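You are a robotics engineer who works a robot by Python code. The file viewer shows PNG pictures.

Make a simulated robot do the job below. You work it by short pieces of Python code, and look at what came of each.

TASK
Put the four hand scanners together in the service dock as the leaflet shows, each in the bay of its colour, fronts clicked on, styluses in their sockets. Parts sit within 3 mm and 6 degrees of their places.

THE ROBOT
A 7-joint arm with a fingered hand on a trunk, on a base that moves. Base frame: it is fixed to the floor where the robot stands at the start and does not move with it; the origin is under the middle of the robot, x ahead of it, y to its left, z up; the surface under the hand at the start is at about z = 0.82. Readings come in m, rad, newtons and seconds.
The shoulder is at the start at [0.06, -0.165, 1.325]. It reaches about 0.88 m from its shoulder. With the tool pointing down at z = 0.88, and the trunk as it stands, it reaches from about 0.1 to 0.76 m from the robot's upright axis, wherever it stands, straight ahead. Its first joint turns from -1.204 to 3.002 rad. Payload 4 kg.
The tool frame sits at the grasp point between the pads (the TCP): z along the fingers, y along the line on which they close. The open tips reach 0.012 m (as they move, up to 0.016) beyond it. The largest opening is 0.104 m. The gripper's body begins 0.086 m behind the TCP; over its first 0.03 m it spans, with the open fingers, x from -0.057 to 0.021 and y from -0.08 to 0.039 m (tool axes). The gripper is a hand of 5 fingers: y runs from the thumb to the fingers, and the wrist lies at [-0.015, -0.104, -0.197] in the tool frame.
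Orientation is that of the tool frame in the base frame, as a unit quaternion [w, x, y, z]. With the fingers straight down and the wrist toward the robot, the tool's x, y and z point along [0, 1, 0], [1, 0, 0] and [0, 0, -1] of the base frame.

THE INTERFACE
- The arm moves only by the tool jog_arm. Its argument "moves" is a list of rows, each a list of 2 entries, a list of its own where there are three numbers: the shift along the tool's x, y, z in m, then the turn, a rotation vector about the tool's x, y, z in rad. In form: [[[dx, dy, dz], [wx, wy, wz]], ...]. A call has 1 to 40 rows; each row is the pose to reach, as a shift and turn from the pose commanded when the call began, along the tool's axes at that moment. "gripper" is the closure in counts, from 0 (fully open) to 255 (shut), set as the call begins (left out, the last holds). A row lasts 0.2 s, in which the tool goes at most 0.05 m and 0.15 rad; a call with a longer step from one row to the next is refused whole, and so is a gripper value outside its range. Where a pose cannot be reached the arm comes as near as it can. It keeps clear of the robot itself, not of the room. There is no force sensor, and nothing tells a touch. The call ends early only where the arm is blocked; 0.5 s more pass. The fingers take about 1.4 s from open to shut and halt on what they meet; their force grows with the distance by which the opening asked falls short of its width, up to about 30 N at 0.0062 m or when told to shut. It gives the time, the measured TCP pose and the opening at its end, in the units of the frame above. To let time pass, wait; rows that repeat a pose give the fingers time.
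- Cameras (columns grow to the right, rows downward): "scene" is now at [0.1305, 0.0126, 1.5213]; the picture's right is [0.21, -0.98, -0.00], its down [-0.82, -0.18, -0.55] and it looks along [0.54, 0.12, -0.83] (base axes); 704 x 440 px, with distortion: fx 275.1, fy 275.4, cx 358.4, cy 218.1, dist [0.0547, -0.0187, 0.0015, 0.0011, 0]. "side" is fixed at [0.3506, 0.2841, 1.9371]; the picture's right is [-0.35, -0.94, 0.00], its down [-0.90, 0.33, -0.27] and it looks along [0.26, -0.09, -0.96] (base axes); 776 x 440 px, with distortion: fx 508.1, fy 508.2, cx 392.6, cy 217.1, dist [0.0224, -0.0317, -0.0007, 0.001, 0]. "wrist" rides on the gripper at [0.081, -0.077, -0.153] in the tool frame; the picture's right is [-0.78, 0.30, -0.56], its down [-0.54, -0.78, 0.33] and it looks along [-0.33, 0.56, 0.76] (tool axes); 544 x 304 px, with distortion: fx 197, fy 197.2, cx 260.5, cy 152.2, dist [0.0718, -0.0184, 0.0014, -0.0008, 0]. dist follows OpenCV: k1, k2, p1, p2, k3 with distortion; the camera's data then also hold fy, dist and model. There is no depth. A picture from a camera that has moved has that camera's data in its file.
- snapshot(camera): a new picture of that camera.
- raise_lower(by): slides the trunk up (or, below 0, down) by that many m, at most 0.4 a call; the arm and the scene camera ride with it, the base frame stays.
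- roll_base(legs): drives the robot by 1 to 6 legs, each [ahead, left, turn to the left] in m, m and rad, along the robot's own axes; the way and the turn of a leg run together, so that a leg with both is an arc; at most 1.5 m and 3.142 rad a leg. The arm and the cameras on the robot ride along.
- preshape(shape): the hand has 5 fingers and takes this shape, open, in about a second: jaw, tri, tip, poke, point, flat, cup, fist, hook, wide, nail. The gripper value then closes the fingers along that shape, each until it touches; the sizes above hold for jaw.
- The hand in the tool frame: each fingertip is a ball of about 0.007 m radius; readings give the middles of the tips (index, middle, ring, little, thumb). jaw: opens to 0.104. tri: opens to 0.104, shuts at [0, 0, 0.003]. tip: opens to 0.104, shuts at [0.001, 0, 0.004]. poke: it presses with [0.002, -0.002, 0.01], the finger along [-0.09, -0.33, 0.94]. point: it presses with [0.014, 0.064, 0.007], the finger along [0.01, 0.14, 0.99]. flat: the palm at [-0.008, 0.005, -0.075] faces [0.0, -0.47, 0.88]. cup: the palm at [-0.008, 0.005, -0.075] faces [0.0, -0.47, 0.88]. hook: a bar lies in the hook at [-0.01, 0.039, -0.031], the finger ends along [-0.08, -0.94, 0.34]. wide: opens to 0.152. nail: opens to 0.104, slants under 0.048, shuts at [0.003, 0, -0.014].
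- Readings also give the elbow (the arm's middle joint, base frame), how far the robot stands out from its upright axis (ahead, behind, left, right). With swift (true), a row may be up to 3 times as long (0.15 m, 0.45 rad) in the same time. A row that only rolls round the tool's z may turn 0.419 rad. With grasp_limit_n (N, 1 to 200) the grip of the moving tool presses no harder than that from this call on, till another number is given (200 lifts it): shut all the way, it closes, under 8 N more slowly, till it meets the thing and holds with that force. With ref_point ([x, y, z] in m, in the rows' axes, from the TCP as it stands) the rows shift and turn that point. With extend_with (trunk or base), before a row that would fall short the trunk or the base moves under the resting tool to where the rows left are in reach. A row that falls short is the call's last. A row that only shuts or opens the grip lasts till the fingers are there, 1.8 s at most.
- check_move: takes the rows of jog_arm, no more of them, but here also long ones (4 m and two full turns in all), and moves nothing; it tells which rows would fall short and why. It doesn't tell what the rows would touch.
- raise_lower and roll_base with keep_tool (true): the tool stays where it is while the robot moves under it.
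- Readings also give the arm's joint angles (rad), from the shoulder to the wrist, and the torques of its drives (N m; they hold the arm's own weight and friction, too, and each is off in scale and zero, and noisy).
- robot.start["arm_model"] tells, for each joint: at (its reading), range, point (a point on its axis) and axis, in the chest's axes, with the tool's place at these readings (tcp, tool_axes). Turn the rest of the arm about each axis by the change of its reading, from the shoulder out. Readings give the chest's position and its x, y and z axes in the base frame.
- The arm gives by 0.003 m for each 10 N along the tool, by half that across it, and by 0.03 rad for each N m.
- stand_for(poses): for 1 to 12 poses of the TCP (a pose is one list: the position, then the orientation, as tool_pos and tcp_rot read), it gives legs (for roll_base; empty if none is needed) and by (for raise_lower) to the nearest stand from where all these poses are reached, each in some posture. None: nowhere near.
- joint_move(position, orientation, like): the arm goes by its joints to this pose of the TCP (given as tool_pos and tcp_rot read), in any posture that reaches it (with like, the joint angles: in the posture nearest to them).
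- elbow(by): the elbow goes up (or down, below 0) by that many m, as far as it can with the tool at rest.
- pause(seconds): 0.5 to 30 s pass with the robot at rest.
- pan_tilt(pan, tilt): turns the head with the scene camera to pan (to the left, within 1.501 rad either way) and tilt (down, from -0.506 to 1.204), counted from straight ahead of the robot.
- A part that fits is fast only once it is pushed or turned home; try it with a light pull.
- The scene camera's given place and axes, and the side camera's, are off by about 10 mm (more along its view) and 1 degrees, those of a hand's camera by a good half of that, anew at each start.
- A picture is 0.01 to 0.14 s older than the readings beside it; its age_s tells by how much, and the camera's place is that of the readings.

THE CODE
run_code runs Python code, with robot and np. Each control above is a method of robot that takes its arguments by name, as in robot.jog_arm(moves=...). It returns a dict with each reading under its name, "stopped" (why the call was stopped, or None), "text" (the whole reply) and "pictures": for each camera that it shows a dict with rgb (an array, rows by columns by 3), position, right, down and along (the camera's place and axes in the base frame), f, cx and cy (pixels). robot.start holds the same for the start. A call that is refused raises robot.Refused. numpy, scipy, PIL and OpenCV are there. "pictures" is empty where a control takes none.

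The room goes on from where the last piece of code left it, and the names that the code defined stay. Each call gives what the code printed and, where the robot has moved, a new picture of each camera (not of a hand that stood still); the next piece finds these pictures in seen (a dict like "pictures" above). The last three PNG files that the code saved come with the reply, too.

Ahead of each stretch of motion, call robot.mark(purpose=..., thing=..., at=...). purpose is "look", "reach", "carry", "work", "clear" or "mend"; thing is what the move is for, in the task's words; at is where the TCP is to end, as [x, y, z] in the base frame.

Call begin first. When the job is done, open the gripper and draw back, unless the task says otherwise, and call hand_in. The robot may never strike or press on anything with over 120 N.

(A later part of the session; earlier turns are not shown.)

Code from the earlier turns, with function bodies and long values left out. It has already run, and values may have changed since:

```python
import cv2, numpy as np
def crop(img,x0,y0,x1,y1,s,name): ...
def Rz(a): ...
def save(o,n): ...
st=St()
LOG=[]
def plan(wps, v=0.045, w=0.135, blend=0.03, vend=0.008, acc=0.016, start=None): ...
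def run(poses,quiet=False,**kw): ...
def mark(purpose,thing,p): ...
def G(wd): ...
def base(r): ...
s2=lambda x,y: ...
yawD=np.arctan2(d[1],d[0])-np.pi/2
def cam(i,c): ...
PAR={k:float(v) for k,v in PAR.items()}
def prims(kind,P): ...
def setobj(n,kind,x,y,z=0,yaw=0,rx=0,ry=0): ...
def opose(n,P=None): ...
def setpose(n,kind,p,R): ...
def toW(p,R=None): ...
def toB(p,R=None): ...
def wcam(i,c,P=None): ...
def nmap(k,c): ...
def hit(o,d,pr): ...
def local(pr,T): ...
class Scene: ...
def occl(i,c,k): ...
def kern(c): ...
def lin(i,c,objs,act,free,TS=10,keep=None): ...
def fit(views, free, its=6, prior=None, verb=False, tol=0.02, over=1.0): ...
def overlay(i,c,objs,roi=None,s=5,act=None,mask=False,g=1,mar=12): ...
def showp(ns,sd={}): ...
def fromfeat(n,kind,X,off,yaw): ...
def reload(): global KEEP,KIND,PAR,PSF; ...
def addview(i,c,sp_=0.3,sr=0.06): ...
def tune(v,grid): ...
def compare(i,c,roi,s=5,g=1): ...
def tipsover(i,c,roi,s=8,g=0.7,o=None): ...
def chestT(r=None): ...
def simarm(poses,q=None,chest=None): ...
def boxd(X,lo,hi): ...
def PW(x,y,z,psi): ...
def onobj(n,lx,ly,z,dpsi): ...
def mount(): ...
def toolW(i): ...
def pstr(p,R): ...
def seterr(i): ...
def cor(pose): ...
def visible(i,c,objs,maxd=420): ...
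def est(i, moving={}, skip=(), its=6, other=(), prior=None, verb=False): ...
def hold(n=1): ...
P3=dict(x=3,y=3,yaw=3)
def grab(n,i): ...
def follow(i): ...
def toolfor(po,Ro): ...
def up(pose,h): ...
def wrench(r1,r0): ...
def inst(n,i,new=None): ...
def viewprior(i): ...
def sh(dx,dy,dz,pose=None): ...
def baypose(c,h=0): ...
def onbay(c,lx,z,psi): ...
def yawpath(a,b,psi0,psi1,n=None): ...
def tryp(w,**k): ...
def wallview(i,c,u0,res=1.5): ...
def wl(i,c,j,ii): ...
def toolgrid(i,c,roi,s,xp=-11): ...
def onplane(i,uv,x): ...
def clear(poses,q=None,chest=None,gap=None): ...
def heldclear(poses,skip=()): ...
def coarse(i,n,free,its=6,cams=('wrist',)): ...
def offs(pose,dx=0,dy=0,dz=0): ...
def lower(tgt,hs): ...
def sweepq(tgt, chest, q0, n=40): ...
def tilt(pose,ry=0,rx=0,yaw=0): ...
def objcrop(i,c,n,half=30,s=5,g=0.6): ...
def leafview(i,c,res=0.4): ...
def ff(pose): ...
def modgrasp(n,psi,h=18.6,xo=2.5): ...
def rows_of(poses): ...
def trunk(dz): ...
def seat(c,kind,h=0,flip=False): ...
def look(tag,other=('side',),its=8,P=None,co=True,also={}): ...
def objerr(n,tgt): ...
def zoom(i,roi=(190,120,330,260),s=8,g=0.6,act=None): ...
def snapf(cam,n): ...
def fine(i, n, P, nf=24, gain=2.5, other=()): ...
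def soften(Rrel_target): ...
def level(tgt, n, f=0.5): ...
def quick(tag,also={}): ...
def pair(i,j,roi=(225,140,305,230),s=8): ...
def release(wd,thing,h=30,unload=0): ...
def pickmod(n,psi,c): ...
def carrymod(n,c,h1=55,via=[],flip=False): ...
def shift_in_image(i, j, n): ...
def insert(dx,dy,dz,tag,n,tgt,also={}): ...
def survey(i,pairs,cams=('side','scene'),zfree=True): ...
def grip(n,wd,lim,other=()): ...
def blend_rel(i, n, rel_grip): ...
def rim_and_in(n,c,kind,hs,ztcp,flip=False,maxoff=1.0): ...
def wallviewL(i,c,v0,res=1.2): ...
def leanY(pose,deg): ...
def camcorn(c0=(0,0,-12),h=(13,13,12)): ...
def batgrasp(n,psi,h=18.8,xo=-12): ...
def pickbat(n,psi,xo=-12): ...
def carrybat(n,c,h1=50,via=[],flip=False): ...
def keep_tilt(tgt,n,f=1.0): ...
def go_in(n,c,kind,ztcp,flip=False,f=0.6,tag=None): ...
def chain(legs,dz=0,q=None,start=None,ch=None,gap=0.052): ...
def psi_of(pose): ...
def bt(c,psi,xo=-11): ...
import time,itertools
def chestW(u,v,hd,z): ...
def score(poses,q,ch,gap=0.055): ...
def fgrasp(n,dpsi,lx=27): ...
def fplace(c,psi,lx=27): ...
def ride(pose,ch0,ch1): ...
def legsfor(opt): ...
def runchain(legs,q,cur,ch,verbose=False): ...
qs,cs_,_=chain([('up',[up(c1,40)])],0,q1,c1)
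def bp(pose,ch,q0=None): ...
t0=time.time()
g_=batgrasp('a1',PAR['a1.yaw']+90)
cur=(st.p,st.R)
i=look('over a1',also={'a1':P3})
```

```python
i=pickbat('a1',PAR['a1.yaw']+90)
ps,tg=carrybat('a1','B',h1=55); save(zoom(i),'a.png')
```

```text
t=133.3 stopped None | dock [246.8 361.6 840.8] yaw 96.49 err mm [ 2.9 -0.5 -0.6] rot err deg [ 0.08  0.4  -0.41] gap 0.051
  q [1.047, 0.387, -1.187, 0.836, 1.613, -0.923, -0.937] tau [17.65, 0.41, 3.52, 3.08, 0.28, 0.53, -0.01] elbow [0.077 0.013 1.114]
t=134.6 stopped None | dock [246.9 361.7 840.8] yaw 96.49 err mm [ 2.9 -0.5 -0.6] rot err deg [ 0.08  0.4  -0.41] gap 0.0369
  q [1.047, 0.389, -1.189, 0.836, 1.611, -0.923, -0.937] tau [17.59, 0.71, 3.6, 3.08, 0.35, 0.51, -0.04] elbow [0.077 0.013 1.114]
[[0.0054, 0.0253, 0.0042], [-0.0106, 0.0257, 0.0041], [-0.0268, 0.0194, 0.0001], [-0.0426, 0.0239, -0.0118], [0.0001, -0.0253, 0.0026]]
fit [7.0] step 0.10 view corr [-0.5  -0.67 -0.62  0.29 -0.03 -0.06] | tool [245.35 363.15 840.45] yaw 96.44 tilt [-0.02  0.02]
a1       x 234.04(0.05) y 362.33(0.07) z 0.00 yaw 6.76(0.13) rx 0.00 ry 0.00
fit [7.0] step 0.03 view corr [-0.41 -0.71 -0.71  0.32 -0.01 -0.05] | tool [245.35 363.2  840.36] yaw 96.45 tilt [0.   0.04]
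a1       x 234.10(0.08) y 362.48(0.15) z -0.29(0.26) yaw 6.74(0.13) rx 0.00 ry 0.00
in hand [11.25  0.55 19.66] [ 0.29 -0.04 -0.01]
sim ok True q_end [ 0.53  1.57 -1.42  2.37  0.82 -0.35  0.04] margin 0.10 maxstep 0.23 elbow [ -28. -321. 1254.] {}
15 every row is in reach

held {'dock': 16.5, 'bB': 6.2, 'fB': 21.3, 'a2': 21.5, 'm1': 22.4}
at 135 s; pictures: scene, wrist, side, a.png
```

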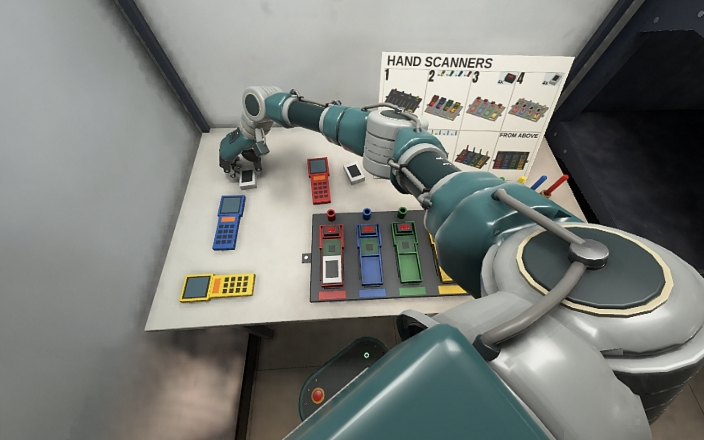

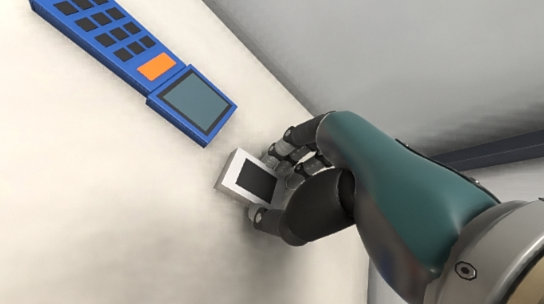

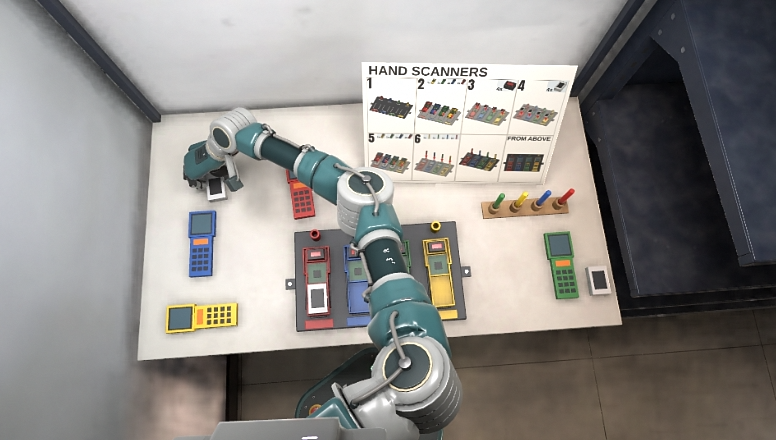

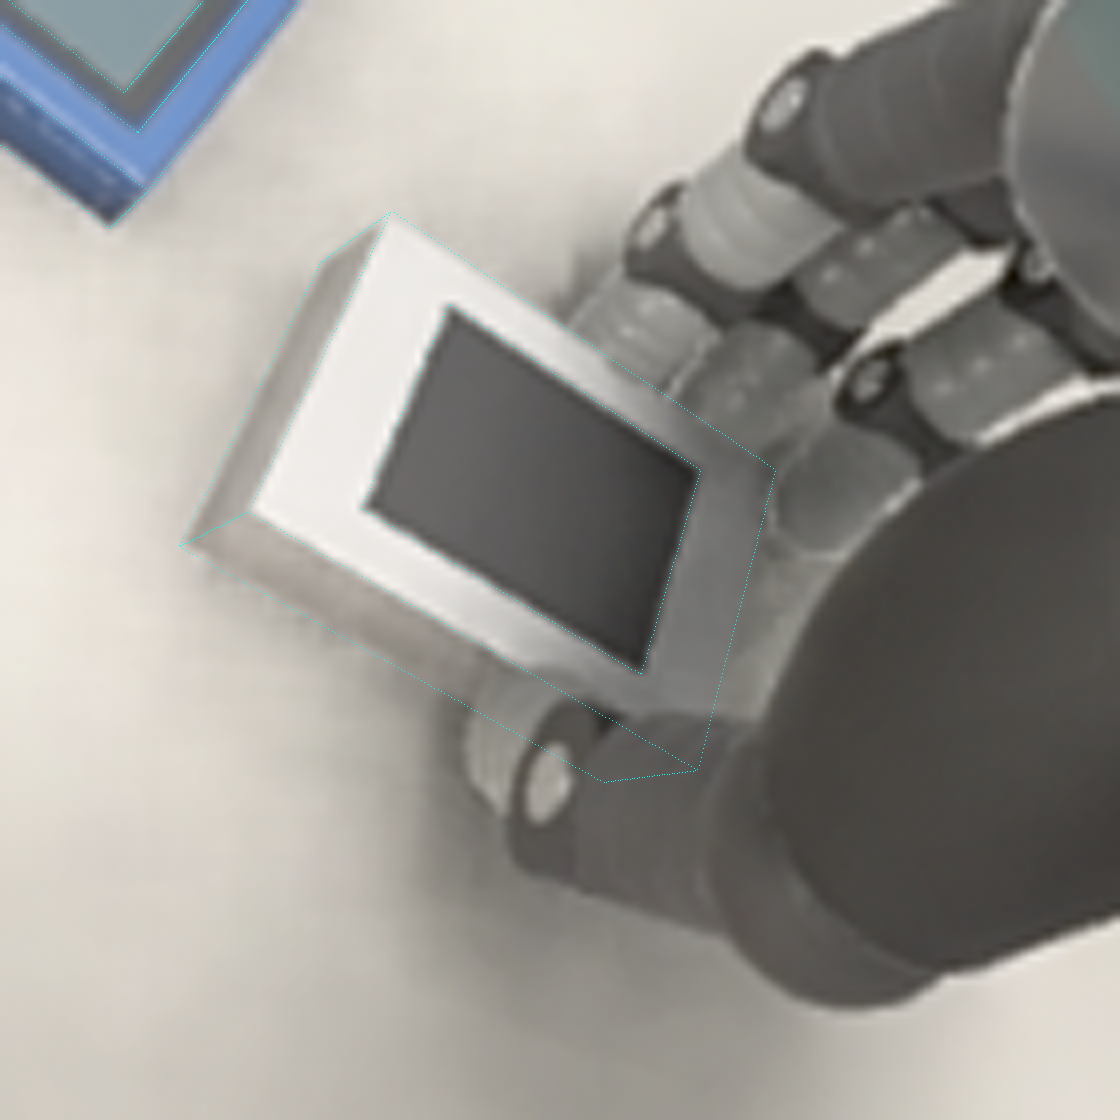

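```python
mark('carry','battery',tg[0]); run(ps); i=look('over bat B',also={'a2':dict(x=1,y=1,z=3,yaw=1.5,rx=2,ry=2)}); objerr('a1',seat('B','bat')); objerr('a2',seat('R','bat')); save(zoom(i),'a.png')
```

```text
t=138.1 stopped None | dock [-30.4  44.8 871.3] yaw 89.68 err mm [ 1.6  0.1 -0.3] rot err deg [ 0.32  0.12 -0.2 ] gap 0.0341
  q [0.515, 1.566, -1.4, 2.375, 0.801, -0.361, 0.065] tau [3.54, 9.2, 2.57, 4.04, -0.08, 0.8, -0.05] elbow [-0.029 -0.323  1.251]
fit [8.6] step 0.08 view corr [-0.12 -0.8   0.42  0.09 -0.11 -0.05] | tool [-30.38  45.76 871.5 ] yaw 89.68 tilt [0.36 0.09]
a2       x -41.79(0.25) y 134.15(0.56) z 14.28(0.51) yaw 0.67(0.21) rx -0.10(0.21) ry -0.14(0.26)
fit [8.1, 12.3] step 0.11 view corr [-0.14 -0.84  0.35  0.1  -0.13 -0.04] | tool [-30.36  45.75 871.46] yaw 89.68 tilt [0.37 0.07]
a1       x -40.18(0.12) y 46.00(0.13) z 29.14(0.21) yaw -0.14(0.19) rx 1.34(0.29) ry -3.32(0.27)
a2       x -41.46(0.09) y 134.75(0.09) z 13.70(0.10) yaw 0.54(0.15) rx 0.07(0.15) ry -0.39(0.20)
in hand [ 9.79  0.06 21.33] [ 0.2  -3.39  0.98]
arm err [ 1.6   1.08 -0.1 ] [ 0.36  0.03 -0.2 ]
a1 off target [ 2.35  0.56 16.73] rot xyz [ 1.34 -3.32 -0.27]
a2 off target [ 0.75 -0.42  1.1 ] rot xyz [ 0.07 -0.39  0.62]
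at 138 s; pictures: scene, wrist, side, a.png
```

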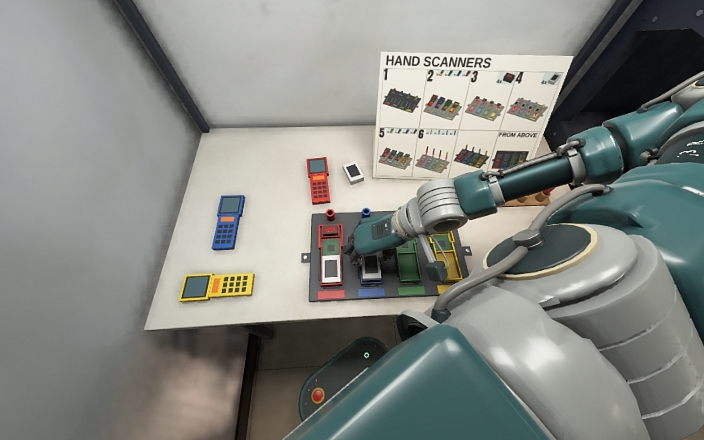

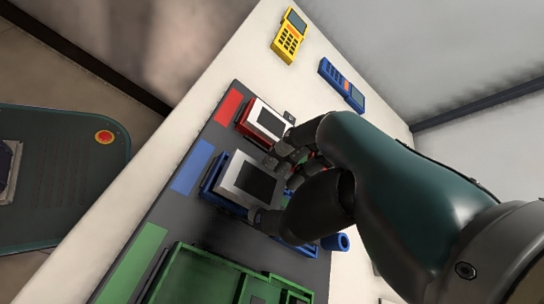

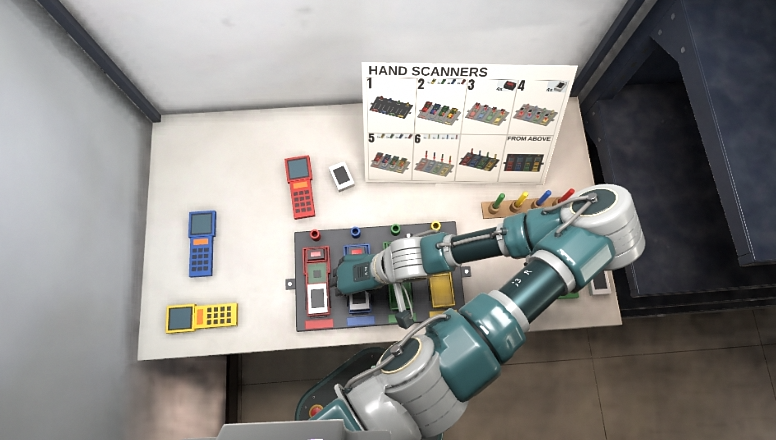

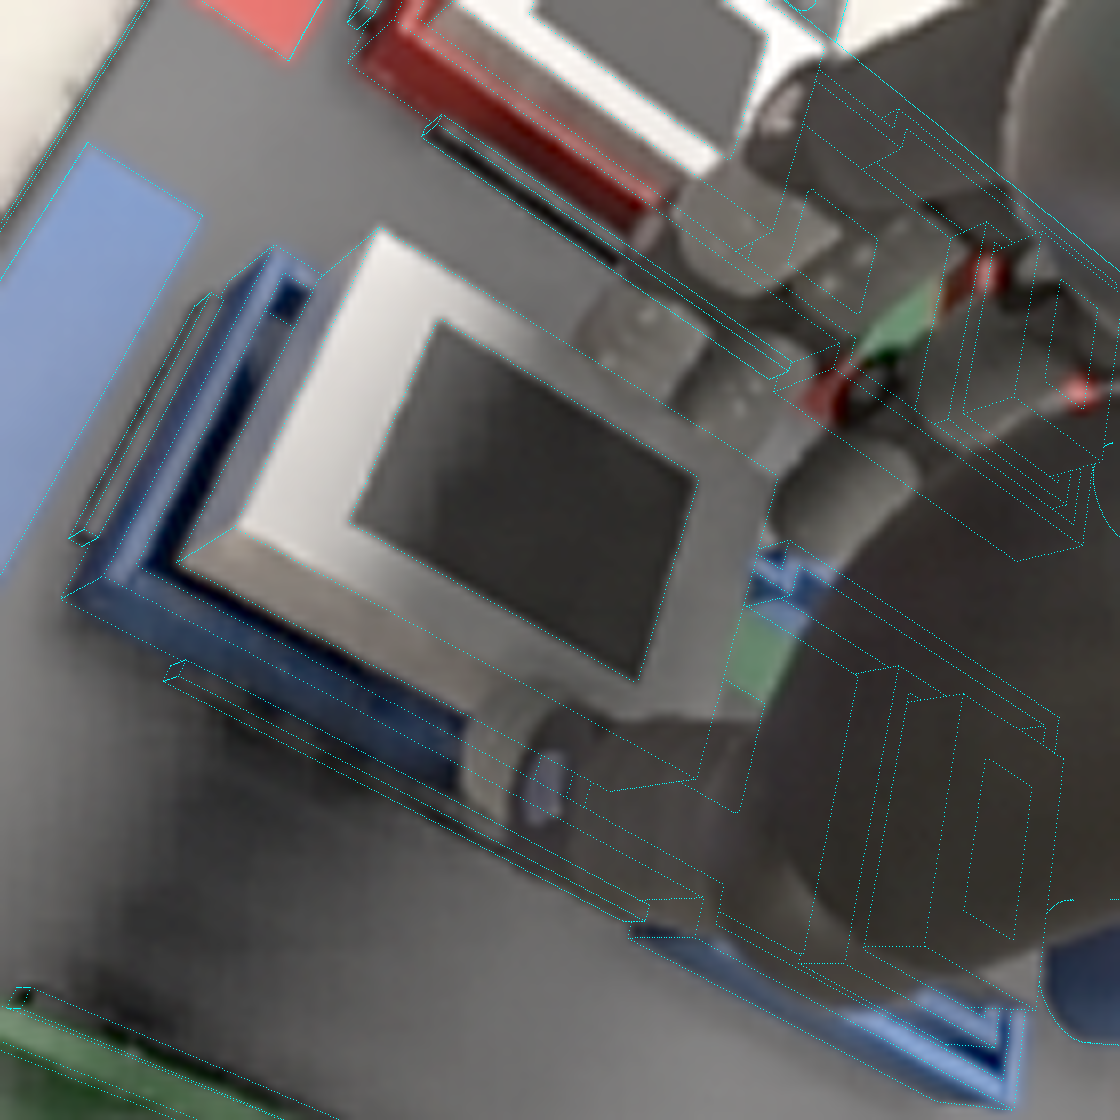

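```python
print(st.r['fingertips'])
def to_rim(n,c,kind,hs,flip=False,f=0.25):
    tgt=seat(c,kind,flip=flip); run(lower(keep_tilt(tgt,n,f),hs)); j=len(LOG)-1
    i=look('rim %s %s'%(kind,c),co=False); shift_in_image(j,i,n); objerr(n,tgt); print(st.r['fingertips']); save(zoom(i),'a.png'); return i
i=to_rim('a1','B','bat',[15.5,13.0])
```

```text
[[0.0054, 0.0253, 0.0042], [-0.0108, 0.0249, 0.0043], [-0.0267, 0.0188, -0.0001], [-0.0417, 0.0196, -0.0117], [0.0, -0.0259, 0.003]]
t=139.8 stopped None | dock [-31.7  44.6 869. ] yaw 89.69 err mm [1.7 0.1 1.6] rot err deg [ 0.15  0.12 -0.47] gap 0.0346
  q [0.522, 1.545, -1.389, 2.353, 0.934, -0.391, -0.028] tau [3.13, 8.49, 2.39, 3.88, -0.14, 0.74, 0.02] elbow [-0.025 -0.318  1.247]
fit [9.2] step 0.09 view corr [0.29 0.37 0.47 0.08 0.01 0.01] | tool [-32.19  45.58 867.43] yaw 89.74 tilt [-0.9   2.63]
fit [8.4, 12.9] step 0.02 view corr [0.36 0.44 0.29 0.09 0.   0.01] | tool [-32.1   45.68 867.28] yaw 89.74 tilt [-0.88  2.62]
a1       x -42.69(0.14) y 44.79(0.12) z 24.95(0.22) yaw 0.03(0.17) rx 0.01(0.26) ry -1.23(0.31)
in hand [ 9.59 -0.61 21.81] [ 0.27 -3.86  0.89]
arm err [ 1.29  1.15 -0.1 ] [ 0.12  0.09 -0.42]
image shift px [-0.14  0.53] tool xy [-0.05 -0.55]
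a1 off target [-0.16 -0.65 12.54] rot xyz [ 0.01 -1.23 -0.14]
[[0.0054, 0.0253, 0.0042], [-0.0108, 0.0249, 0.0043], [-0.0267, 0.0188, -0.0001], [-0.0417, 0.0196, -0.0117], [0.0008, -0.0269, 0.0036]]
at 140 s; pictures: scene, wrist, side, a.png
```

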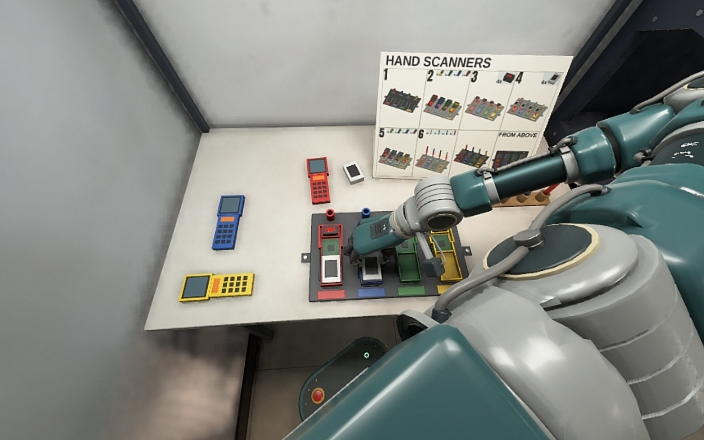

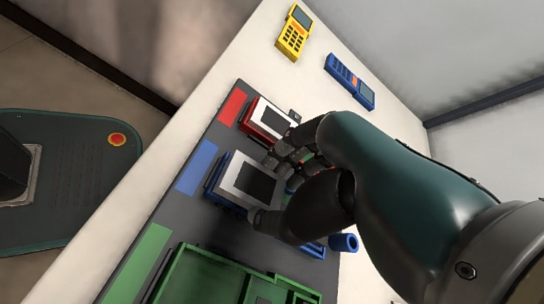

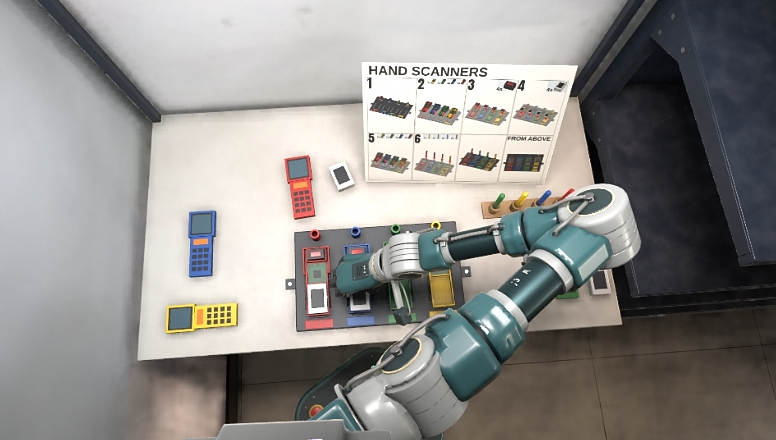

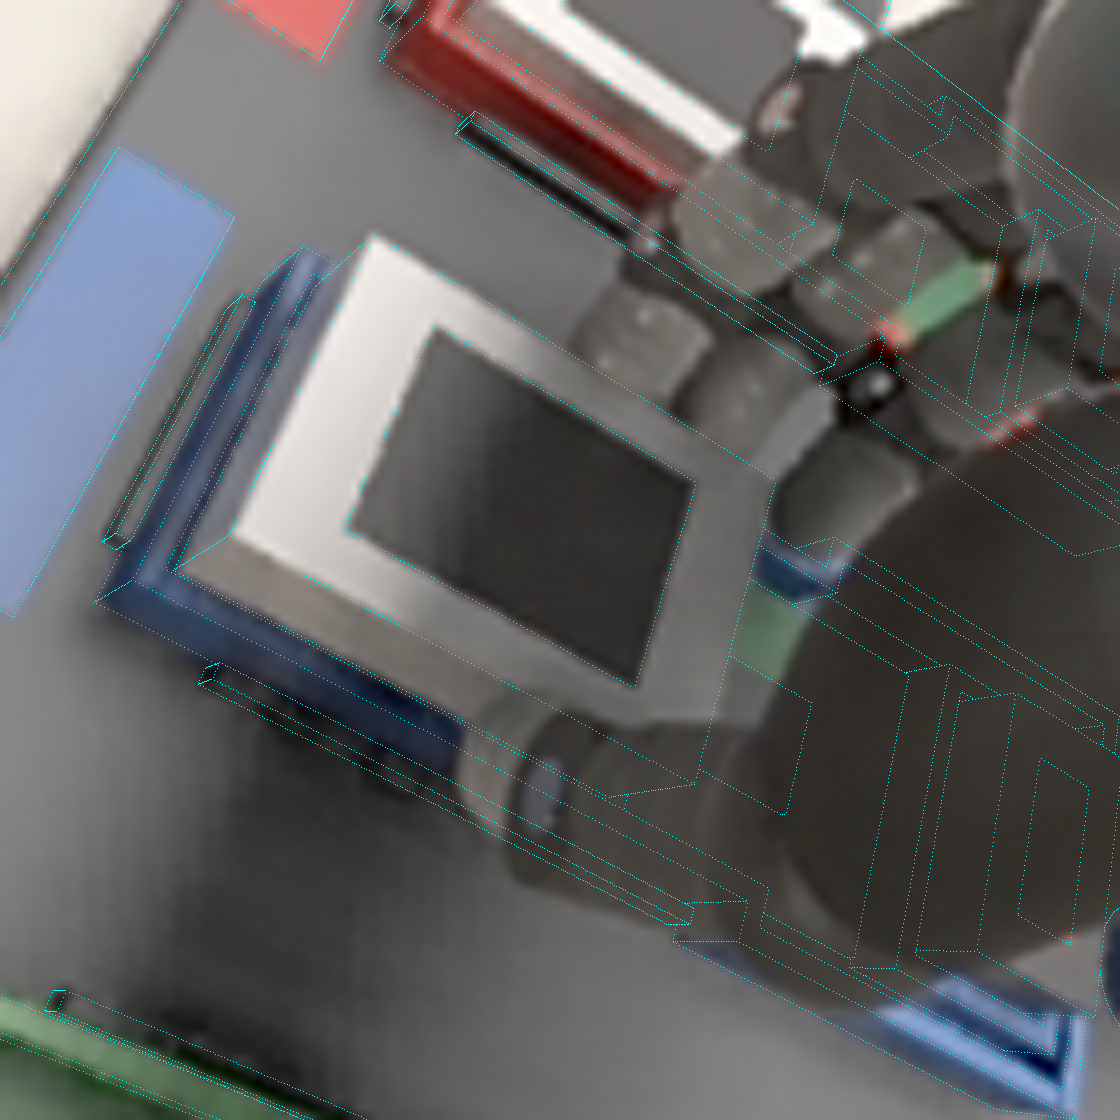

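```python
st.rel=(st.rel[0]+[0,-0.25,0],st.rel[1]); follow(i)
i=go_in('a1','B','bat',858.8,f=0.8)
```

```text
t=141.1 stopped None | dock [-32.6  45.8 858.1] yaw 90.28 err mm [ 0.5  0.3 -0.8] rot err deg [ 0.1   0.33 -0.03] gap 0.0361
  q [0.515, 1.522, -1.395, 2.325, 0.958, -0.382, -0.063] tau [2.71, 9.32, 1.88, 3.99, -0.06, 0.78, -0.01] elbow [-0.02  -0.317  1.24 ]
fit [10.3] step 0.11 view corr [ 1.17 -0.31  0.62 -0.06  0.2   0.02] | tool [-32.94  46.63 858.99] yaw 90.20 tilt [-0.95  3.36]
arm err [0.2  1.17 0.13]
went down 8.3 of 8.5
image shift px [-0.01  0.34] tool xy [-0.11 -0.31]
a1 off target [-1.27 -0.05  4.39] rot xyz [-0.03 -0.48  0.3 ]
F [ 0.6  3.9 -1.2] M [-0.71 -0.06 -0.03] | F only [ 0.4  1.  -1. ]
at 141 s; pictures: scene, wrist, side, a.png
```

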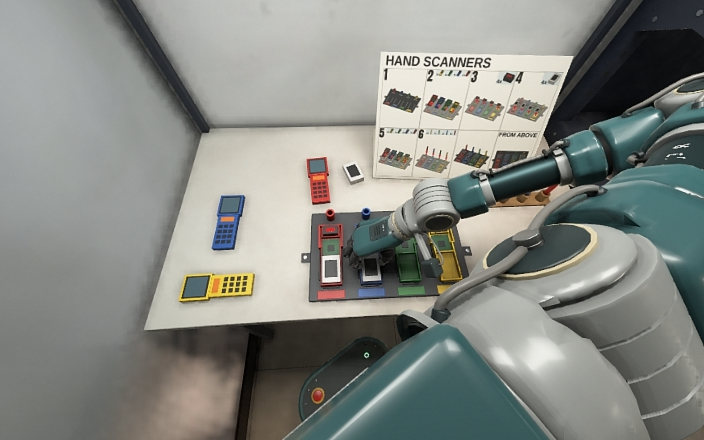

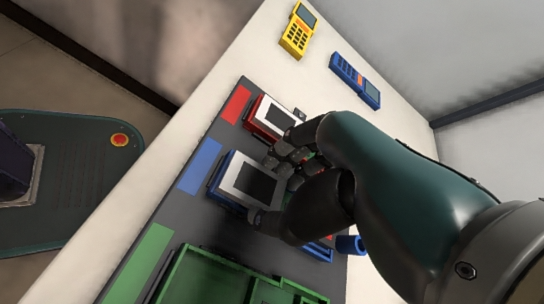

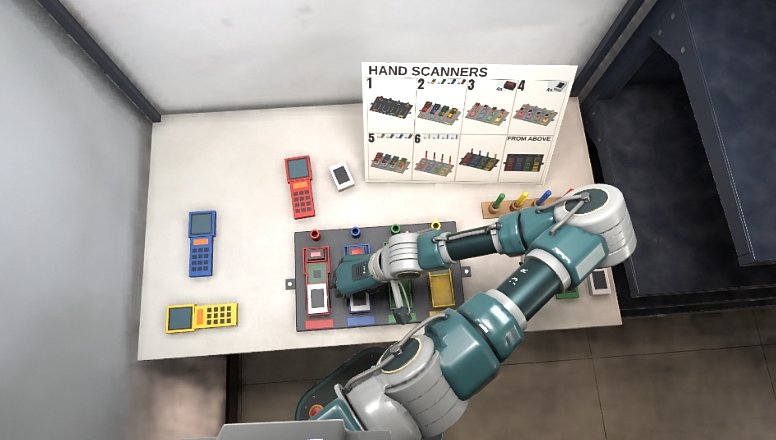

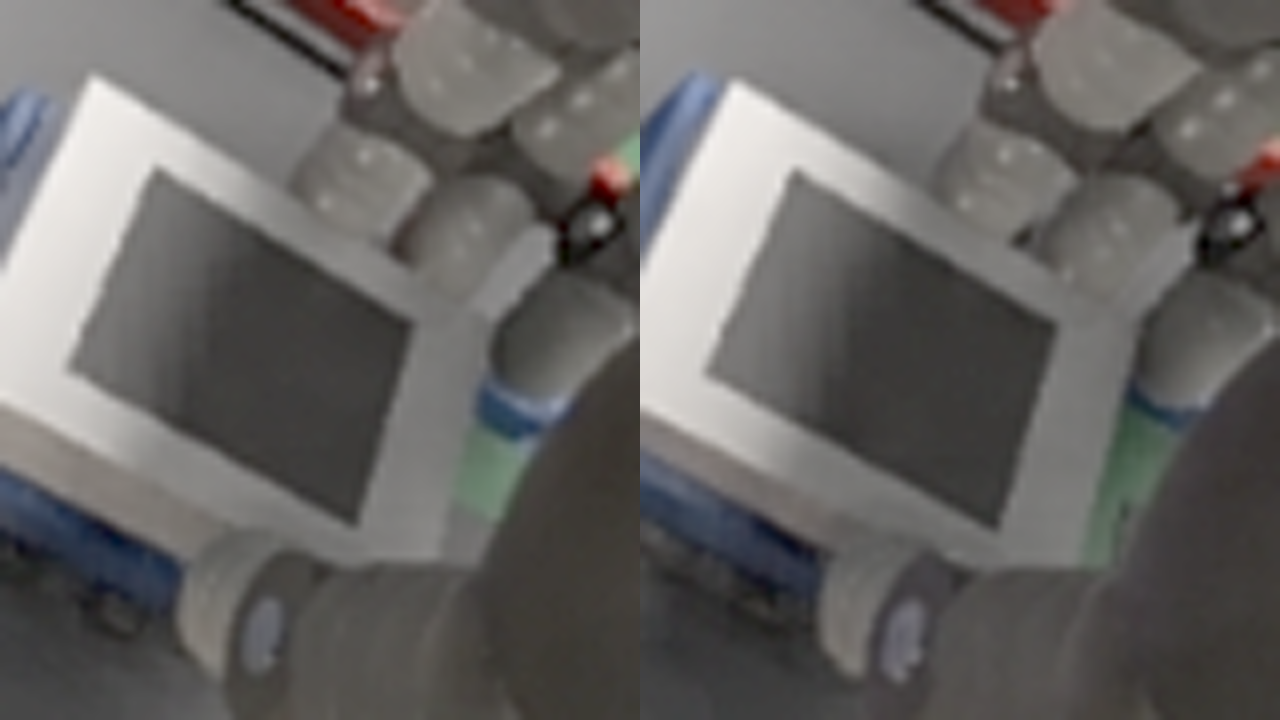

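```python
def keepsim(pose,q,s0,s1,z,n=16):
    Q=[]
    for t in np.linspace(0,1,n)[1:]:
        s=np.array(s0)*(1-t)+np.array(s1)*t; ch=chestW(*s,z); q,ok,mg,ms,cl=score([pose],q,ch); Q.append((ok,mg,cl[0]))
    print('keep',all(a[0] for a in Q),'%.2f'%min(a[1] for a in Q),int(min(a[2] for a in Q)),q.round(2)); return q,ch
def legs2():
    g3=batgrasp('a3',20,17,0); tG=bt('G',0,0); g4=batgrasp('a4',0,17,0); tY=bt('Y',0,0); gG=fgrasp('fG',90); tg=fplace('G',90)
    return [('a3',[up(g3,70),g3]),('G',[up(g3,60),up(tG,45),tG]),('a4',[up(tG,45),up(g4,55),g4]),('Y',[up(g4,55),up(tY,40),tY]),('fG',[up(tY,40),PW(10,-300,890,60),up(gG,25),gG]),('Gf',[up(gG,25),PW(27,-250,880,90),up(tg,30),tg])]
cur=(st.p,st.R); S1=(-357,61.5,32.4); q0=np.array(st.r['joint angles'])
for S2 in((-410,70,-15),(-400,70,-10)):
  for name,w in(('lift',[up(cur,36)]),('toward a3',[up(cur,36),PW(120,65,905,50)])):
    print(S2,name); ps=plan(w); q,ok,mg,ms,cl=score(ps,q0,chestT()); print(ok,mg)
    q,ch=keepsim(ps[-1],q,S1,S2,1.269); runchain(legs2(),q,ps[-1],ch,True)
```

```text
(-410, 70, -15) lift
True 0.11458818980819307
keep True 0.14 127 [ 0.94  0.53 -1.36  1.85  1.43 -1.11 -0.66]
   a3 True [ 0.99 -0.01 -1.28  0.95  0.7  -0.83  0.4 ] 0.39 0.18 97 tab
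   G True [ 0.62  0.71 -1.34  2.21  0.17 -1.36  1.18] 0.25 0.29 101 tab
   a4 True [ 0.72  1.34 -1.26  1.44  1.69 -0.4  -0.35] 0.21 0.37 47 shelf
   Y True [ 0.66  0.98 -1.33  2.21  0.28 -1.1   1.13] 0.23 0.34 47 shelf
   fG True [ 1.09  0.72 -1.39  0.54  2.08 -1.53 -2.16] 0.24 0.58 42 shelf
   Gf True [ 1.1   0.63 -1.55  1.6   1.75 -0.94 -1.08] 0.54 0.29 47 shelf
(-410, 70, -15) toward a3
True 0.12571028559225317
keep True 0.33 161 [ 1.06  0.34 -1.38  1.57  1.06 -0.92  0.05]
   a3 True [ 1.02  0.   -1.36  0.95  0.75 -0.81  0.44] 0.40 0.18 97 tab
   G True [ 0.7   0.72 -1.44  2.21  0.18 -1.34  1.25] 0.25 0.29 117 tab
   a4 True [ 0.83  1.34 -1.4   1.44  1.74 -0.38 -0.37] 0.21 0.38 47 shelf
   Y True [ 0.77  0.99 -1.45  2.21  0.28 -1.08  1.2 ] 0.23 0.35 47 shelf
   fG True [ 1.13  0.72 -1.51  0.54  2.17 -1.51 -2.17] 0.24 0.62 40 shelf
   Gf True [ 1.18  0.63 -1.67  1.6   1.83 -0.87 -1.1 ] 0.57 0.29 46 shelf
(-400, 70, -10) lift
True 0.11458818980819307
keep True 0.14 126 [ 0.91  0.65 -1.34  1.94  1.41 -1.07 -0.6 ]
   a3 True [ 0.95  0.14 -1.25  1.1   0.64 -0.88  0.49] 0.54 0.18 97 tab
   G True [ 0.54  0.8  -1.29  2.27  0.12 -1.37  1.23] 0.18 0.26 107 tab
   a4 True [ 0.53  1.47 -1.17  1.48  1.86 -0.3  -0.45] 0.14 0.48 47 shelf
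   Y True [ 0.52  1.09 -1.23  2.27  0.23 -1.1   1.19] 0.17 0.43 47 shelf
   fG True [ 0.99  0.9  -1.27  0.72  2.06 -1.49 -2.1 ] 0.18 0.62 40 shelf
   Gf True [ 0.99  0.76 -1.43  1.69  1.68 -0.95 -1.02] 0.56 0.24 46 shelf
(-400, 70, -10) toward a3
True 0.12571028559225317
keep True 0.33 161 [ 1.03  0.47 -1.37  1.67  1.02 -0.92  0.13]
   a3 True [ 1.    0.15 -1.33  1.1   0.69 -0.85  0.54] 0.55 0.17 97 tab
   G True [ 0.63  0.81 -1.4   2.27  0.14 -1.36  1.3 ] 0.18 0.26 117 tab
   a4 True [ 0.66  1.47 -1.32  1.48  1.89 -0.29 -0.46] 0.14 0.48 47 shelf
   Y True [ 0.64  1.1  -1.37  2.27  0.22 -1.08  1.25] 0.17 0.43 47 shelf
   fG True [ 1.04  0.91 -1.41  0.72  2.15 -1.46 -2.12] 0.18 0.65 37 shelf
   Gf True [ 1.09  0.77 -1.57  1.69  1.75 -0.88 -1.04] 0.60 0.24 44 shelf
at 141 s; pictures: none, as the robot has not moved
```

```python
def legto(u,v,hd):
    x,y,h=st.r['robot x, y, heading']; p=PW(u,v,0,0)[0]; th=np.radians(hd)+yawD-h
    d=Rz(-h)[:2,:2]@(p[:2]-[x,y]); V=np.array([[np.sin(th),np.cos(th)-1],[1-np.cos(th),np.sin(th)]])/th if abs(th)>1e-4 else np.eye(2)
    a=np.linalg.solve(V,d); return [float(a[0]),float(a[1]),float(th)]
release(0.052,'battery',unload=0.5)
setpose('a1','bat',*seat('B','bat',1.1))
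run(plan([up((st.p,st.R),38)],acc=0.012,vend=0.008))
g3=batgrasp('a3',20,17,0); mark('reach','battery',g3[0])
leg=legto(-405,68,-13); print(leg); keep=(st.p.copy(),st.R.copy())
base(robot.roll_base(legs=[leg],keep_tool=True)); print(st.r['text'][:300]); print((st.p-keep[0])*1000)
i=look('after turn',also={'a1':dict(x=1,y=1,z=3,yaw=1.5,rx=2,ry=2)}); objerr('a1',seat('B','bat')); save(zoom(i),'a.png')
```

```text
t=143.4 stopped None | dock [-32.7  45.6 895.9] yaw 90.28 err mm [ 0.4  0.2 -1.5] rot err deg [ 0.1   0.33 -0.03] gap 0.051
  q [0.557, 1.599, -1.344, 2.412, 1.079, -0.435, -0.11] tau [3.44, 8.4, 2.72, 3.12, -0.07, 0.7, -0.05] elbow [-0.03  -0.324  1.262]
[-0.04215153361558444, 0.01125443602279075, -0.7884281291781593]
None [0.1756, 0.4085, -0.517] [0.1761, 0.4067, 1.2676]
t=149.9 stopped None | dock [-32.3  47.1 897.8] yaw 90.39 err mm [0. 0. 0.] rot err deg [0. 0. 0.] gap 0.051
  q [0.958, 0.579, -1.388, 1.916, 1.419, -1.065, -0.583] tau [12.02, -0.54, 4.84, 3.04, 0.32, 0.61, -0.02] elbow [-0.179 -0.325  1.104]
clock: 149.9
tool_pos: [0.5229, 0.2828, 0.8978]
tcp_rot: [-0.03, 0.144, 0.989, -0.002]
finger_gap: 0.051
shape: jaw
fingertips: [[0.006, 0.0335, 0.0035], [-0.0109, 0.0334, 0.0041], [-0.0264, 0.0328, -0.0006], [-0.0421, 0.0352, -0.012], [-0.0004, -0.0344, 0.003]]
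joint angles: [0.958, 0.579, -1.388, 
[1.25874198 1.33951058 0.44258919]
fit [8.3] step 0.07 view corr [-0.03  0.12  0.42  0.08 -0.05 -0.01] | tool [-33.33  48.19 897.02] yaw 90.35 tilt [-0.85  3.3 ]
a1       x -43.42(0.27) y 44.65(0.32) z 14.46(0.54) yaw 0.01(0.15) rx -0.04(0.47) ry -0.40(0.42)
arm err [-1.    1.08 -0.78] [-0.11 -0.07 -0.04]
a1 off target [-0.89 -0.79  2.05] rot xyz [-0.03 -0.4  -0.16]
at 150 s; pictures: scene, wrist, side, a.png
```

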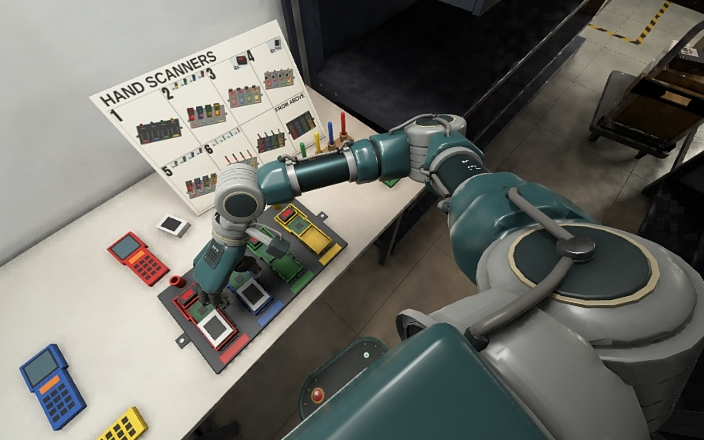

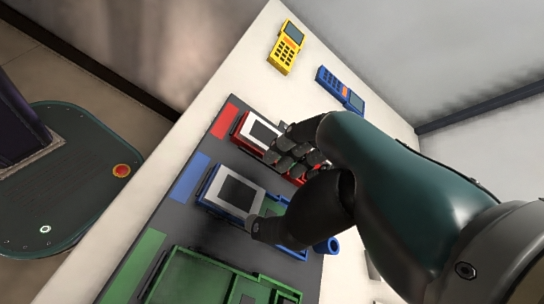

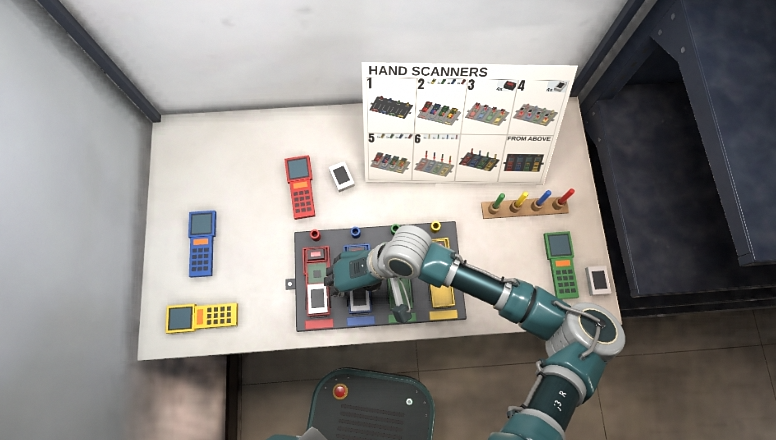

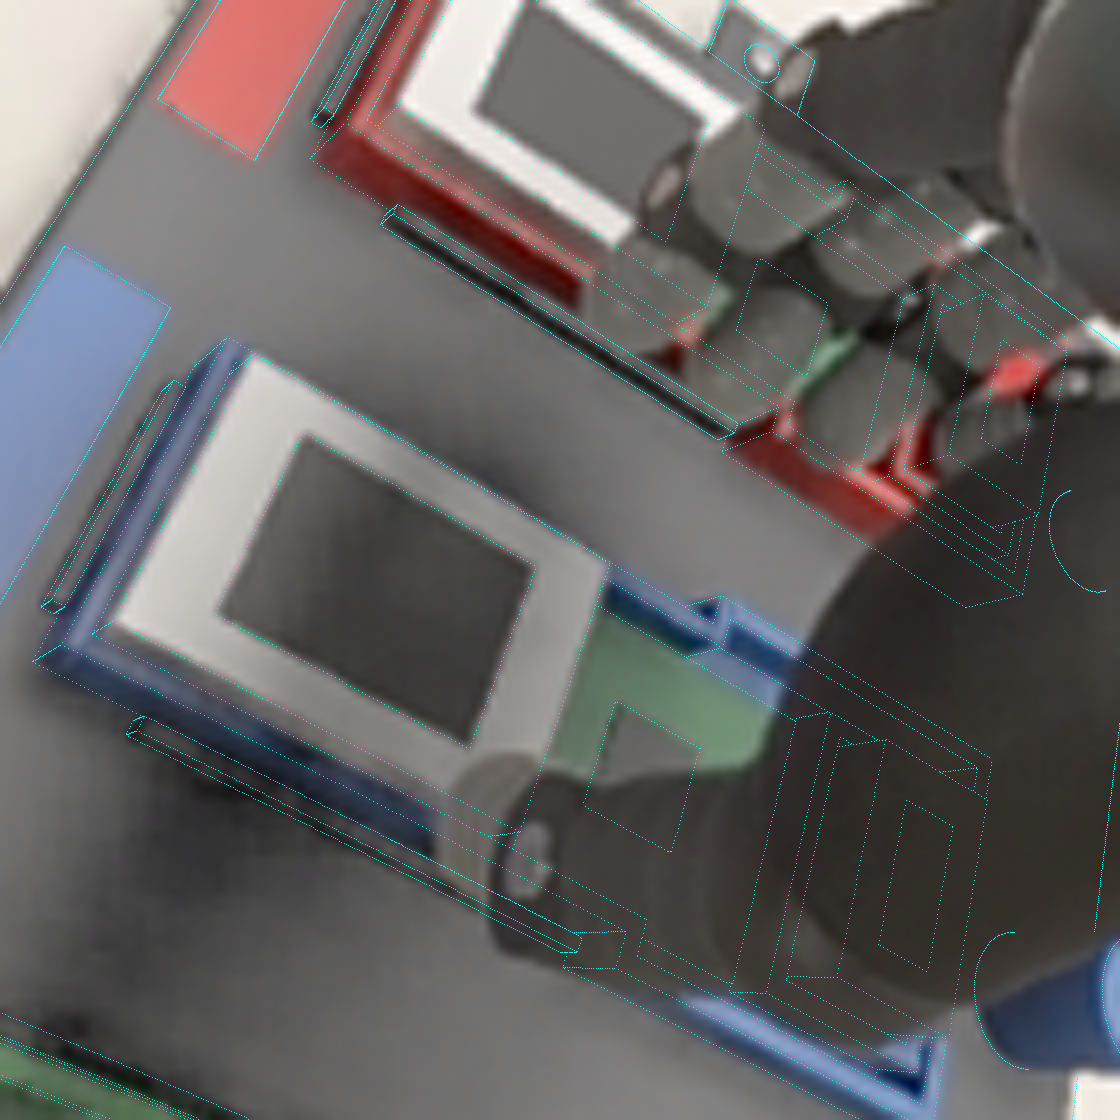

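```python
FF=st.ep.copy()
g3=leanY(batgrasp('a3',PAR['a3.yaw'],17,0),-6); cur=(st.p,st.R)
w=[ff(up(g3,60)),ff(up(g3,26))]
ps=plan(w,blend=0.03,acc=0.014,vend=0.006); clear(ps+[g3],gap=0.074); ps=tryp(w,blend=0.03,acc=0.014,vend=0.006)
print(toW(*g3))
```

```text
sim ok True q_end [ 0.98  0.05 -1.32  1.07  0.55 -0.92  0.53] margin 0.45 maxstep 0.13 elbow [-100. -165. 1082.] {'leaflet': (17, 'knuck')}
sim ok True q_end [ 1.01  0.07 -1.3   1.13  0.57 -0.98  0.53] margin 0.47 maxstep 0.13 elbow [ -95. -173. 1091.] {'leaflet': (21, 'knuck')}
13 every row is in reach

(array([241.57111283,  72.08025417, 838.00321404]), array([[-0.34138205,  0.93923952,  0.0358807 ],
       [ 0.93409426,  0.34326248, -0.09817726],
       [-0.10452846,  0.        , -0.9945219 ]]))
at 150 s; pictures: scene, wrist, side
```

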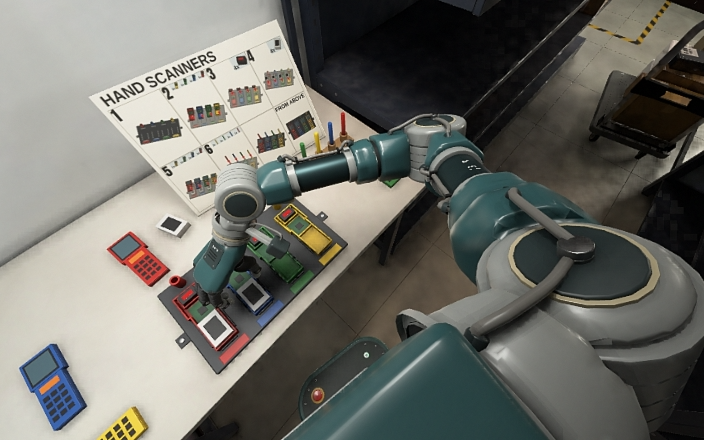

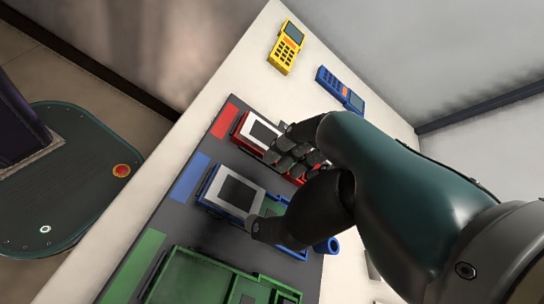

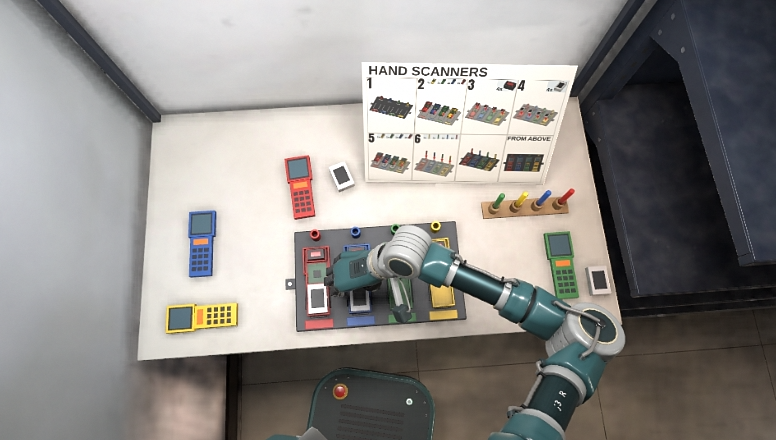

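```python
run(ps,gripper=G(0.074))
i=look('over a3',also={'a3':P3}); save(zoom(i),'a.png'); save(crop(seen_side if False else st.r['pictures']['side']['rgb'],(290,110,430,230),7) if False else zoom(i),'a.png')
```

```text
t=153.5 stopped None | dock [242.6  71.8 865.3] yaw 20.02 err mm [0.  0.8 0.5] rot err deg [-0.15 -0.05 -0.06] gap 0.0731
  q [0.995, 0.073, -1.283, 1.152, 0.545, -1.004, 0.534] tau [15.87, -3.47, 3.88, 4.24, -0.6, 0.59, -0.01] elbow [-0.099 -0.171  1.085]
fit [7.2] step 0.14 view corr [-0.66  0.23  0.83  0.06  0.09 -0.13] | tool [240.59  71.75 864.51] yaw 19.88 tilt [-5.57 -1.91]
a3       x 241.21(0.09) y 72.23(0.05) z 0.00 yaw 20.03(0.12) rx 0.00 ry 0.00
arm err [-1.99  0.75 -0.27] [ 0.06  0.13 -0.19]
at 154 s; pictures: scene, wrist, side, a.png
```

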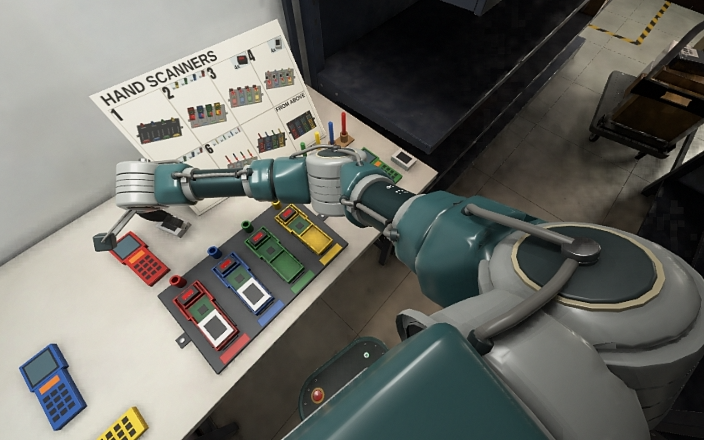

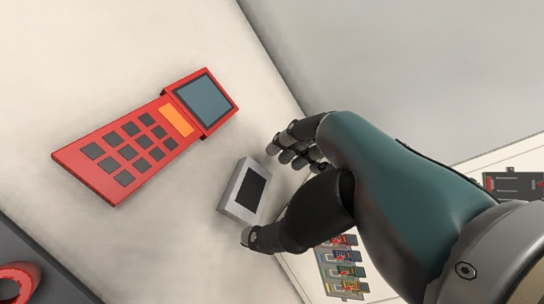

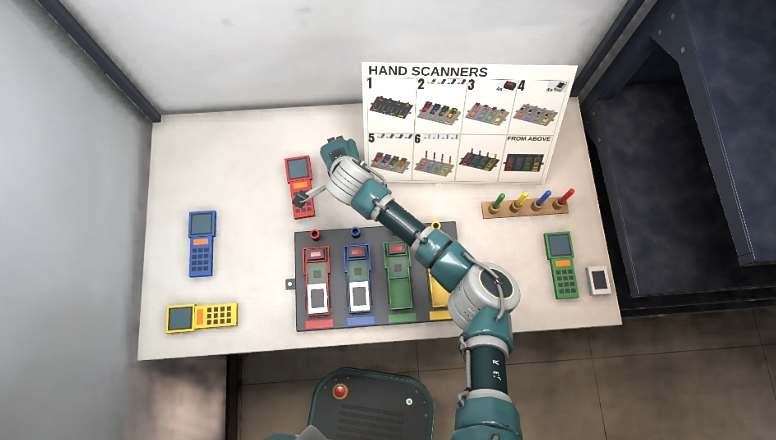

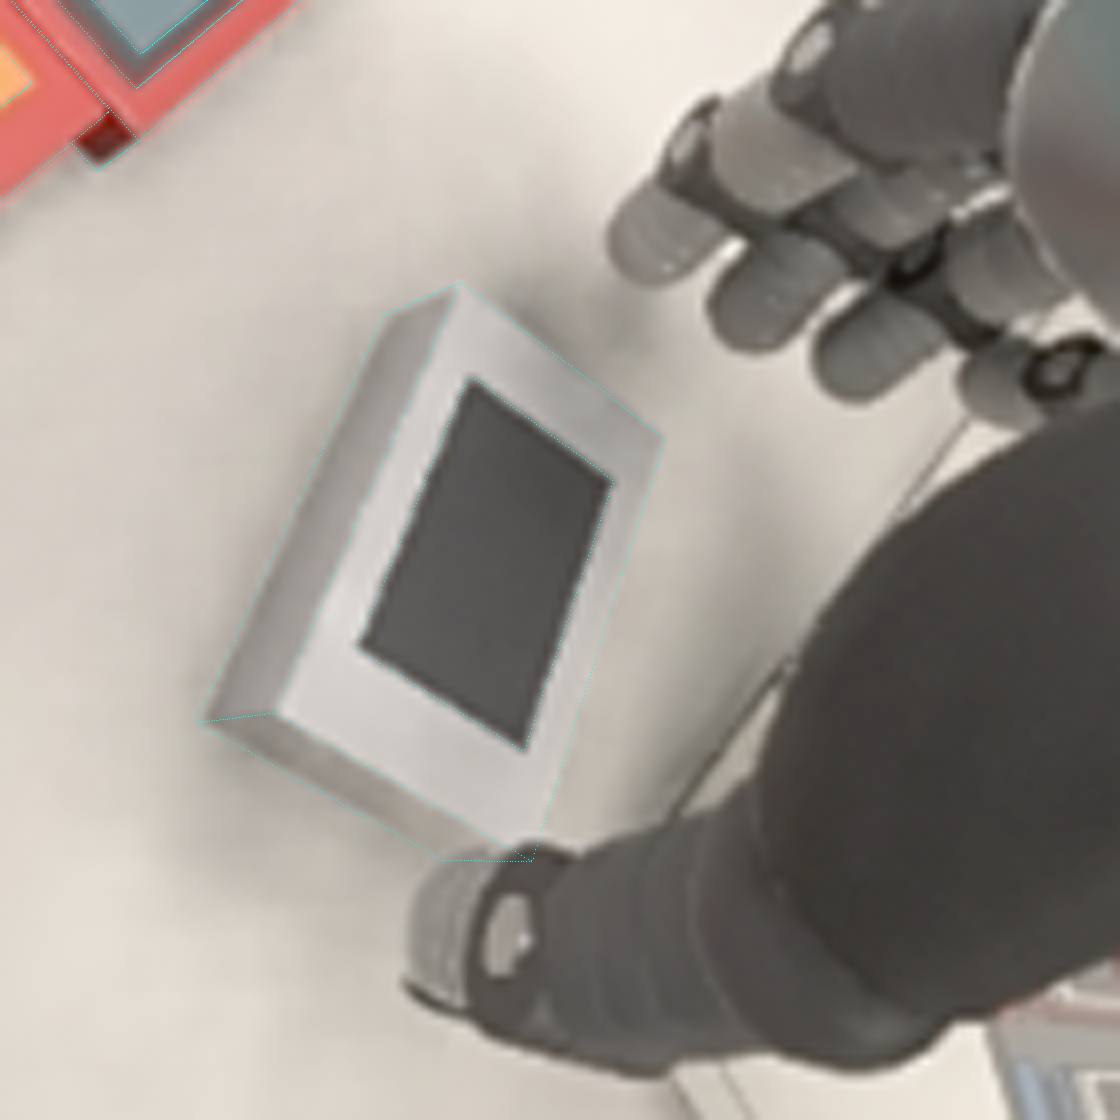

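```python
g3=leanY(batgrasp('a3',PAR['a3.yaw'],17,0),-6)
run(plan([cor(g3)],vend=0.004,acc=0.007)); i=grip('a3',0.055,14)
ps,tg=carrybat('a3','G',h1=58); save(zoom(i),'a.png'); print(toW(*tg)[0])
```

```text
t=154.6 stopped None | dock [244.   70.5 836.9] yaw 19.93 err mm [ 0.8 -1.  -1.4] rot err deg [-0.04  0.18 -0.29] gap 0.0731
  q [0.965, 0.051, -1.29, 1.082, 0.524, -0.942, 0.524] tau [16.16, -4.43, 3.34, 3.94, -0.63, 0.69, -0.09] elbow [-0.102 -0.165  1.077]
t=156.1 stopped None | dock [244.3  70.3 837.2] yaw 19.94 err mm [ 1.1 -1.2 -1.1] rot err deg [ 0.06  0.12 -0.29] gap 0.0556
  q [0.965, 0.051, -1.29, 1.082, 0.522, -0.942, 0.525] tau [15.94, -3.76, 3.46, 4.4, -0.62, 0.58, 0.06] elbow [-0.102 -0.165  1.077]
[[0.0062, 0.0361, 0.0038], [-0.0108, 0.0361, 0.0045], [-0.0276, 0.0286, 0.0008], [-0.0432, 0.0323, -0.012], [0.0003, -0.0363, 0.0026]]
fit [7.5] step 0.09 view corr [-0.08 -1.18  0.08  0.16  0.1  -0.06] | tool [241.89  71.71 838.15] yaw 19.86 tilt [-5.53 -1.98]
a3       x 241.47(0.09) y 72.19(0.06) z 0.00 yaw 19.41(0.13) rx 0.00 ry 0.00
fit [7.5] step 0.05 view corr [-0.01 -1.17  0.2   0.15  0.14 -0.07] | tool [241.85  71.69 838.2 ] yaw 19.85 tilt [-5.54 -1.94]
a3       x 241.48(0.16) y 72.12(0.11) z -0.03(0.26) yaw 19.39(0.13) rx 0.00 ry 0.00
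in hand [ 2.29 -0.19 17.08] [ 8.954e+01 -1.000e-02  5.880e+00]
sim ok True q_end [ 0.61  0.7  -1.35  2.28  0.11 -1.52  1.16] margin 0.20 maxstep 0.20 elbow [-264. -338. 1046.] {'leaflet': (18, 'knuck')}
12 every row is in reach

held {'dock': 17.0, 'bG': 5.7, 'm2': 23.7, 'm3': 22.2}
[-39.9711238  -43.97656054 850.90026203]
at 156 s; pictures: scene, wrist, side, a.png
```

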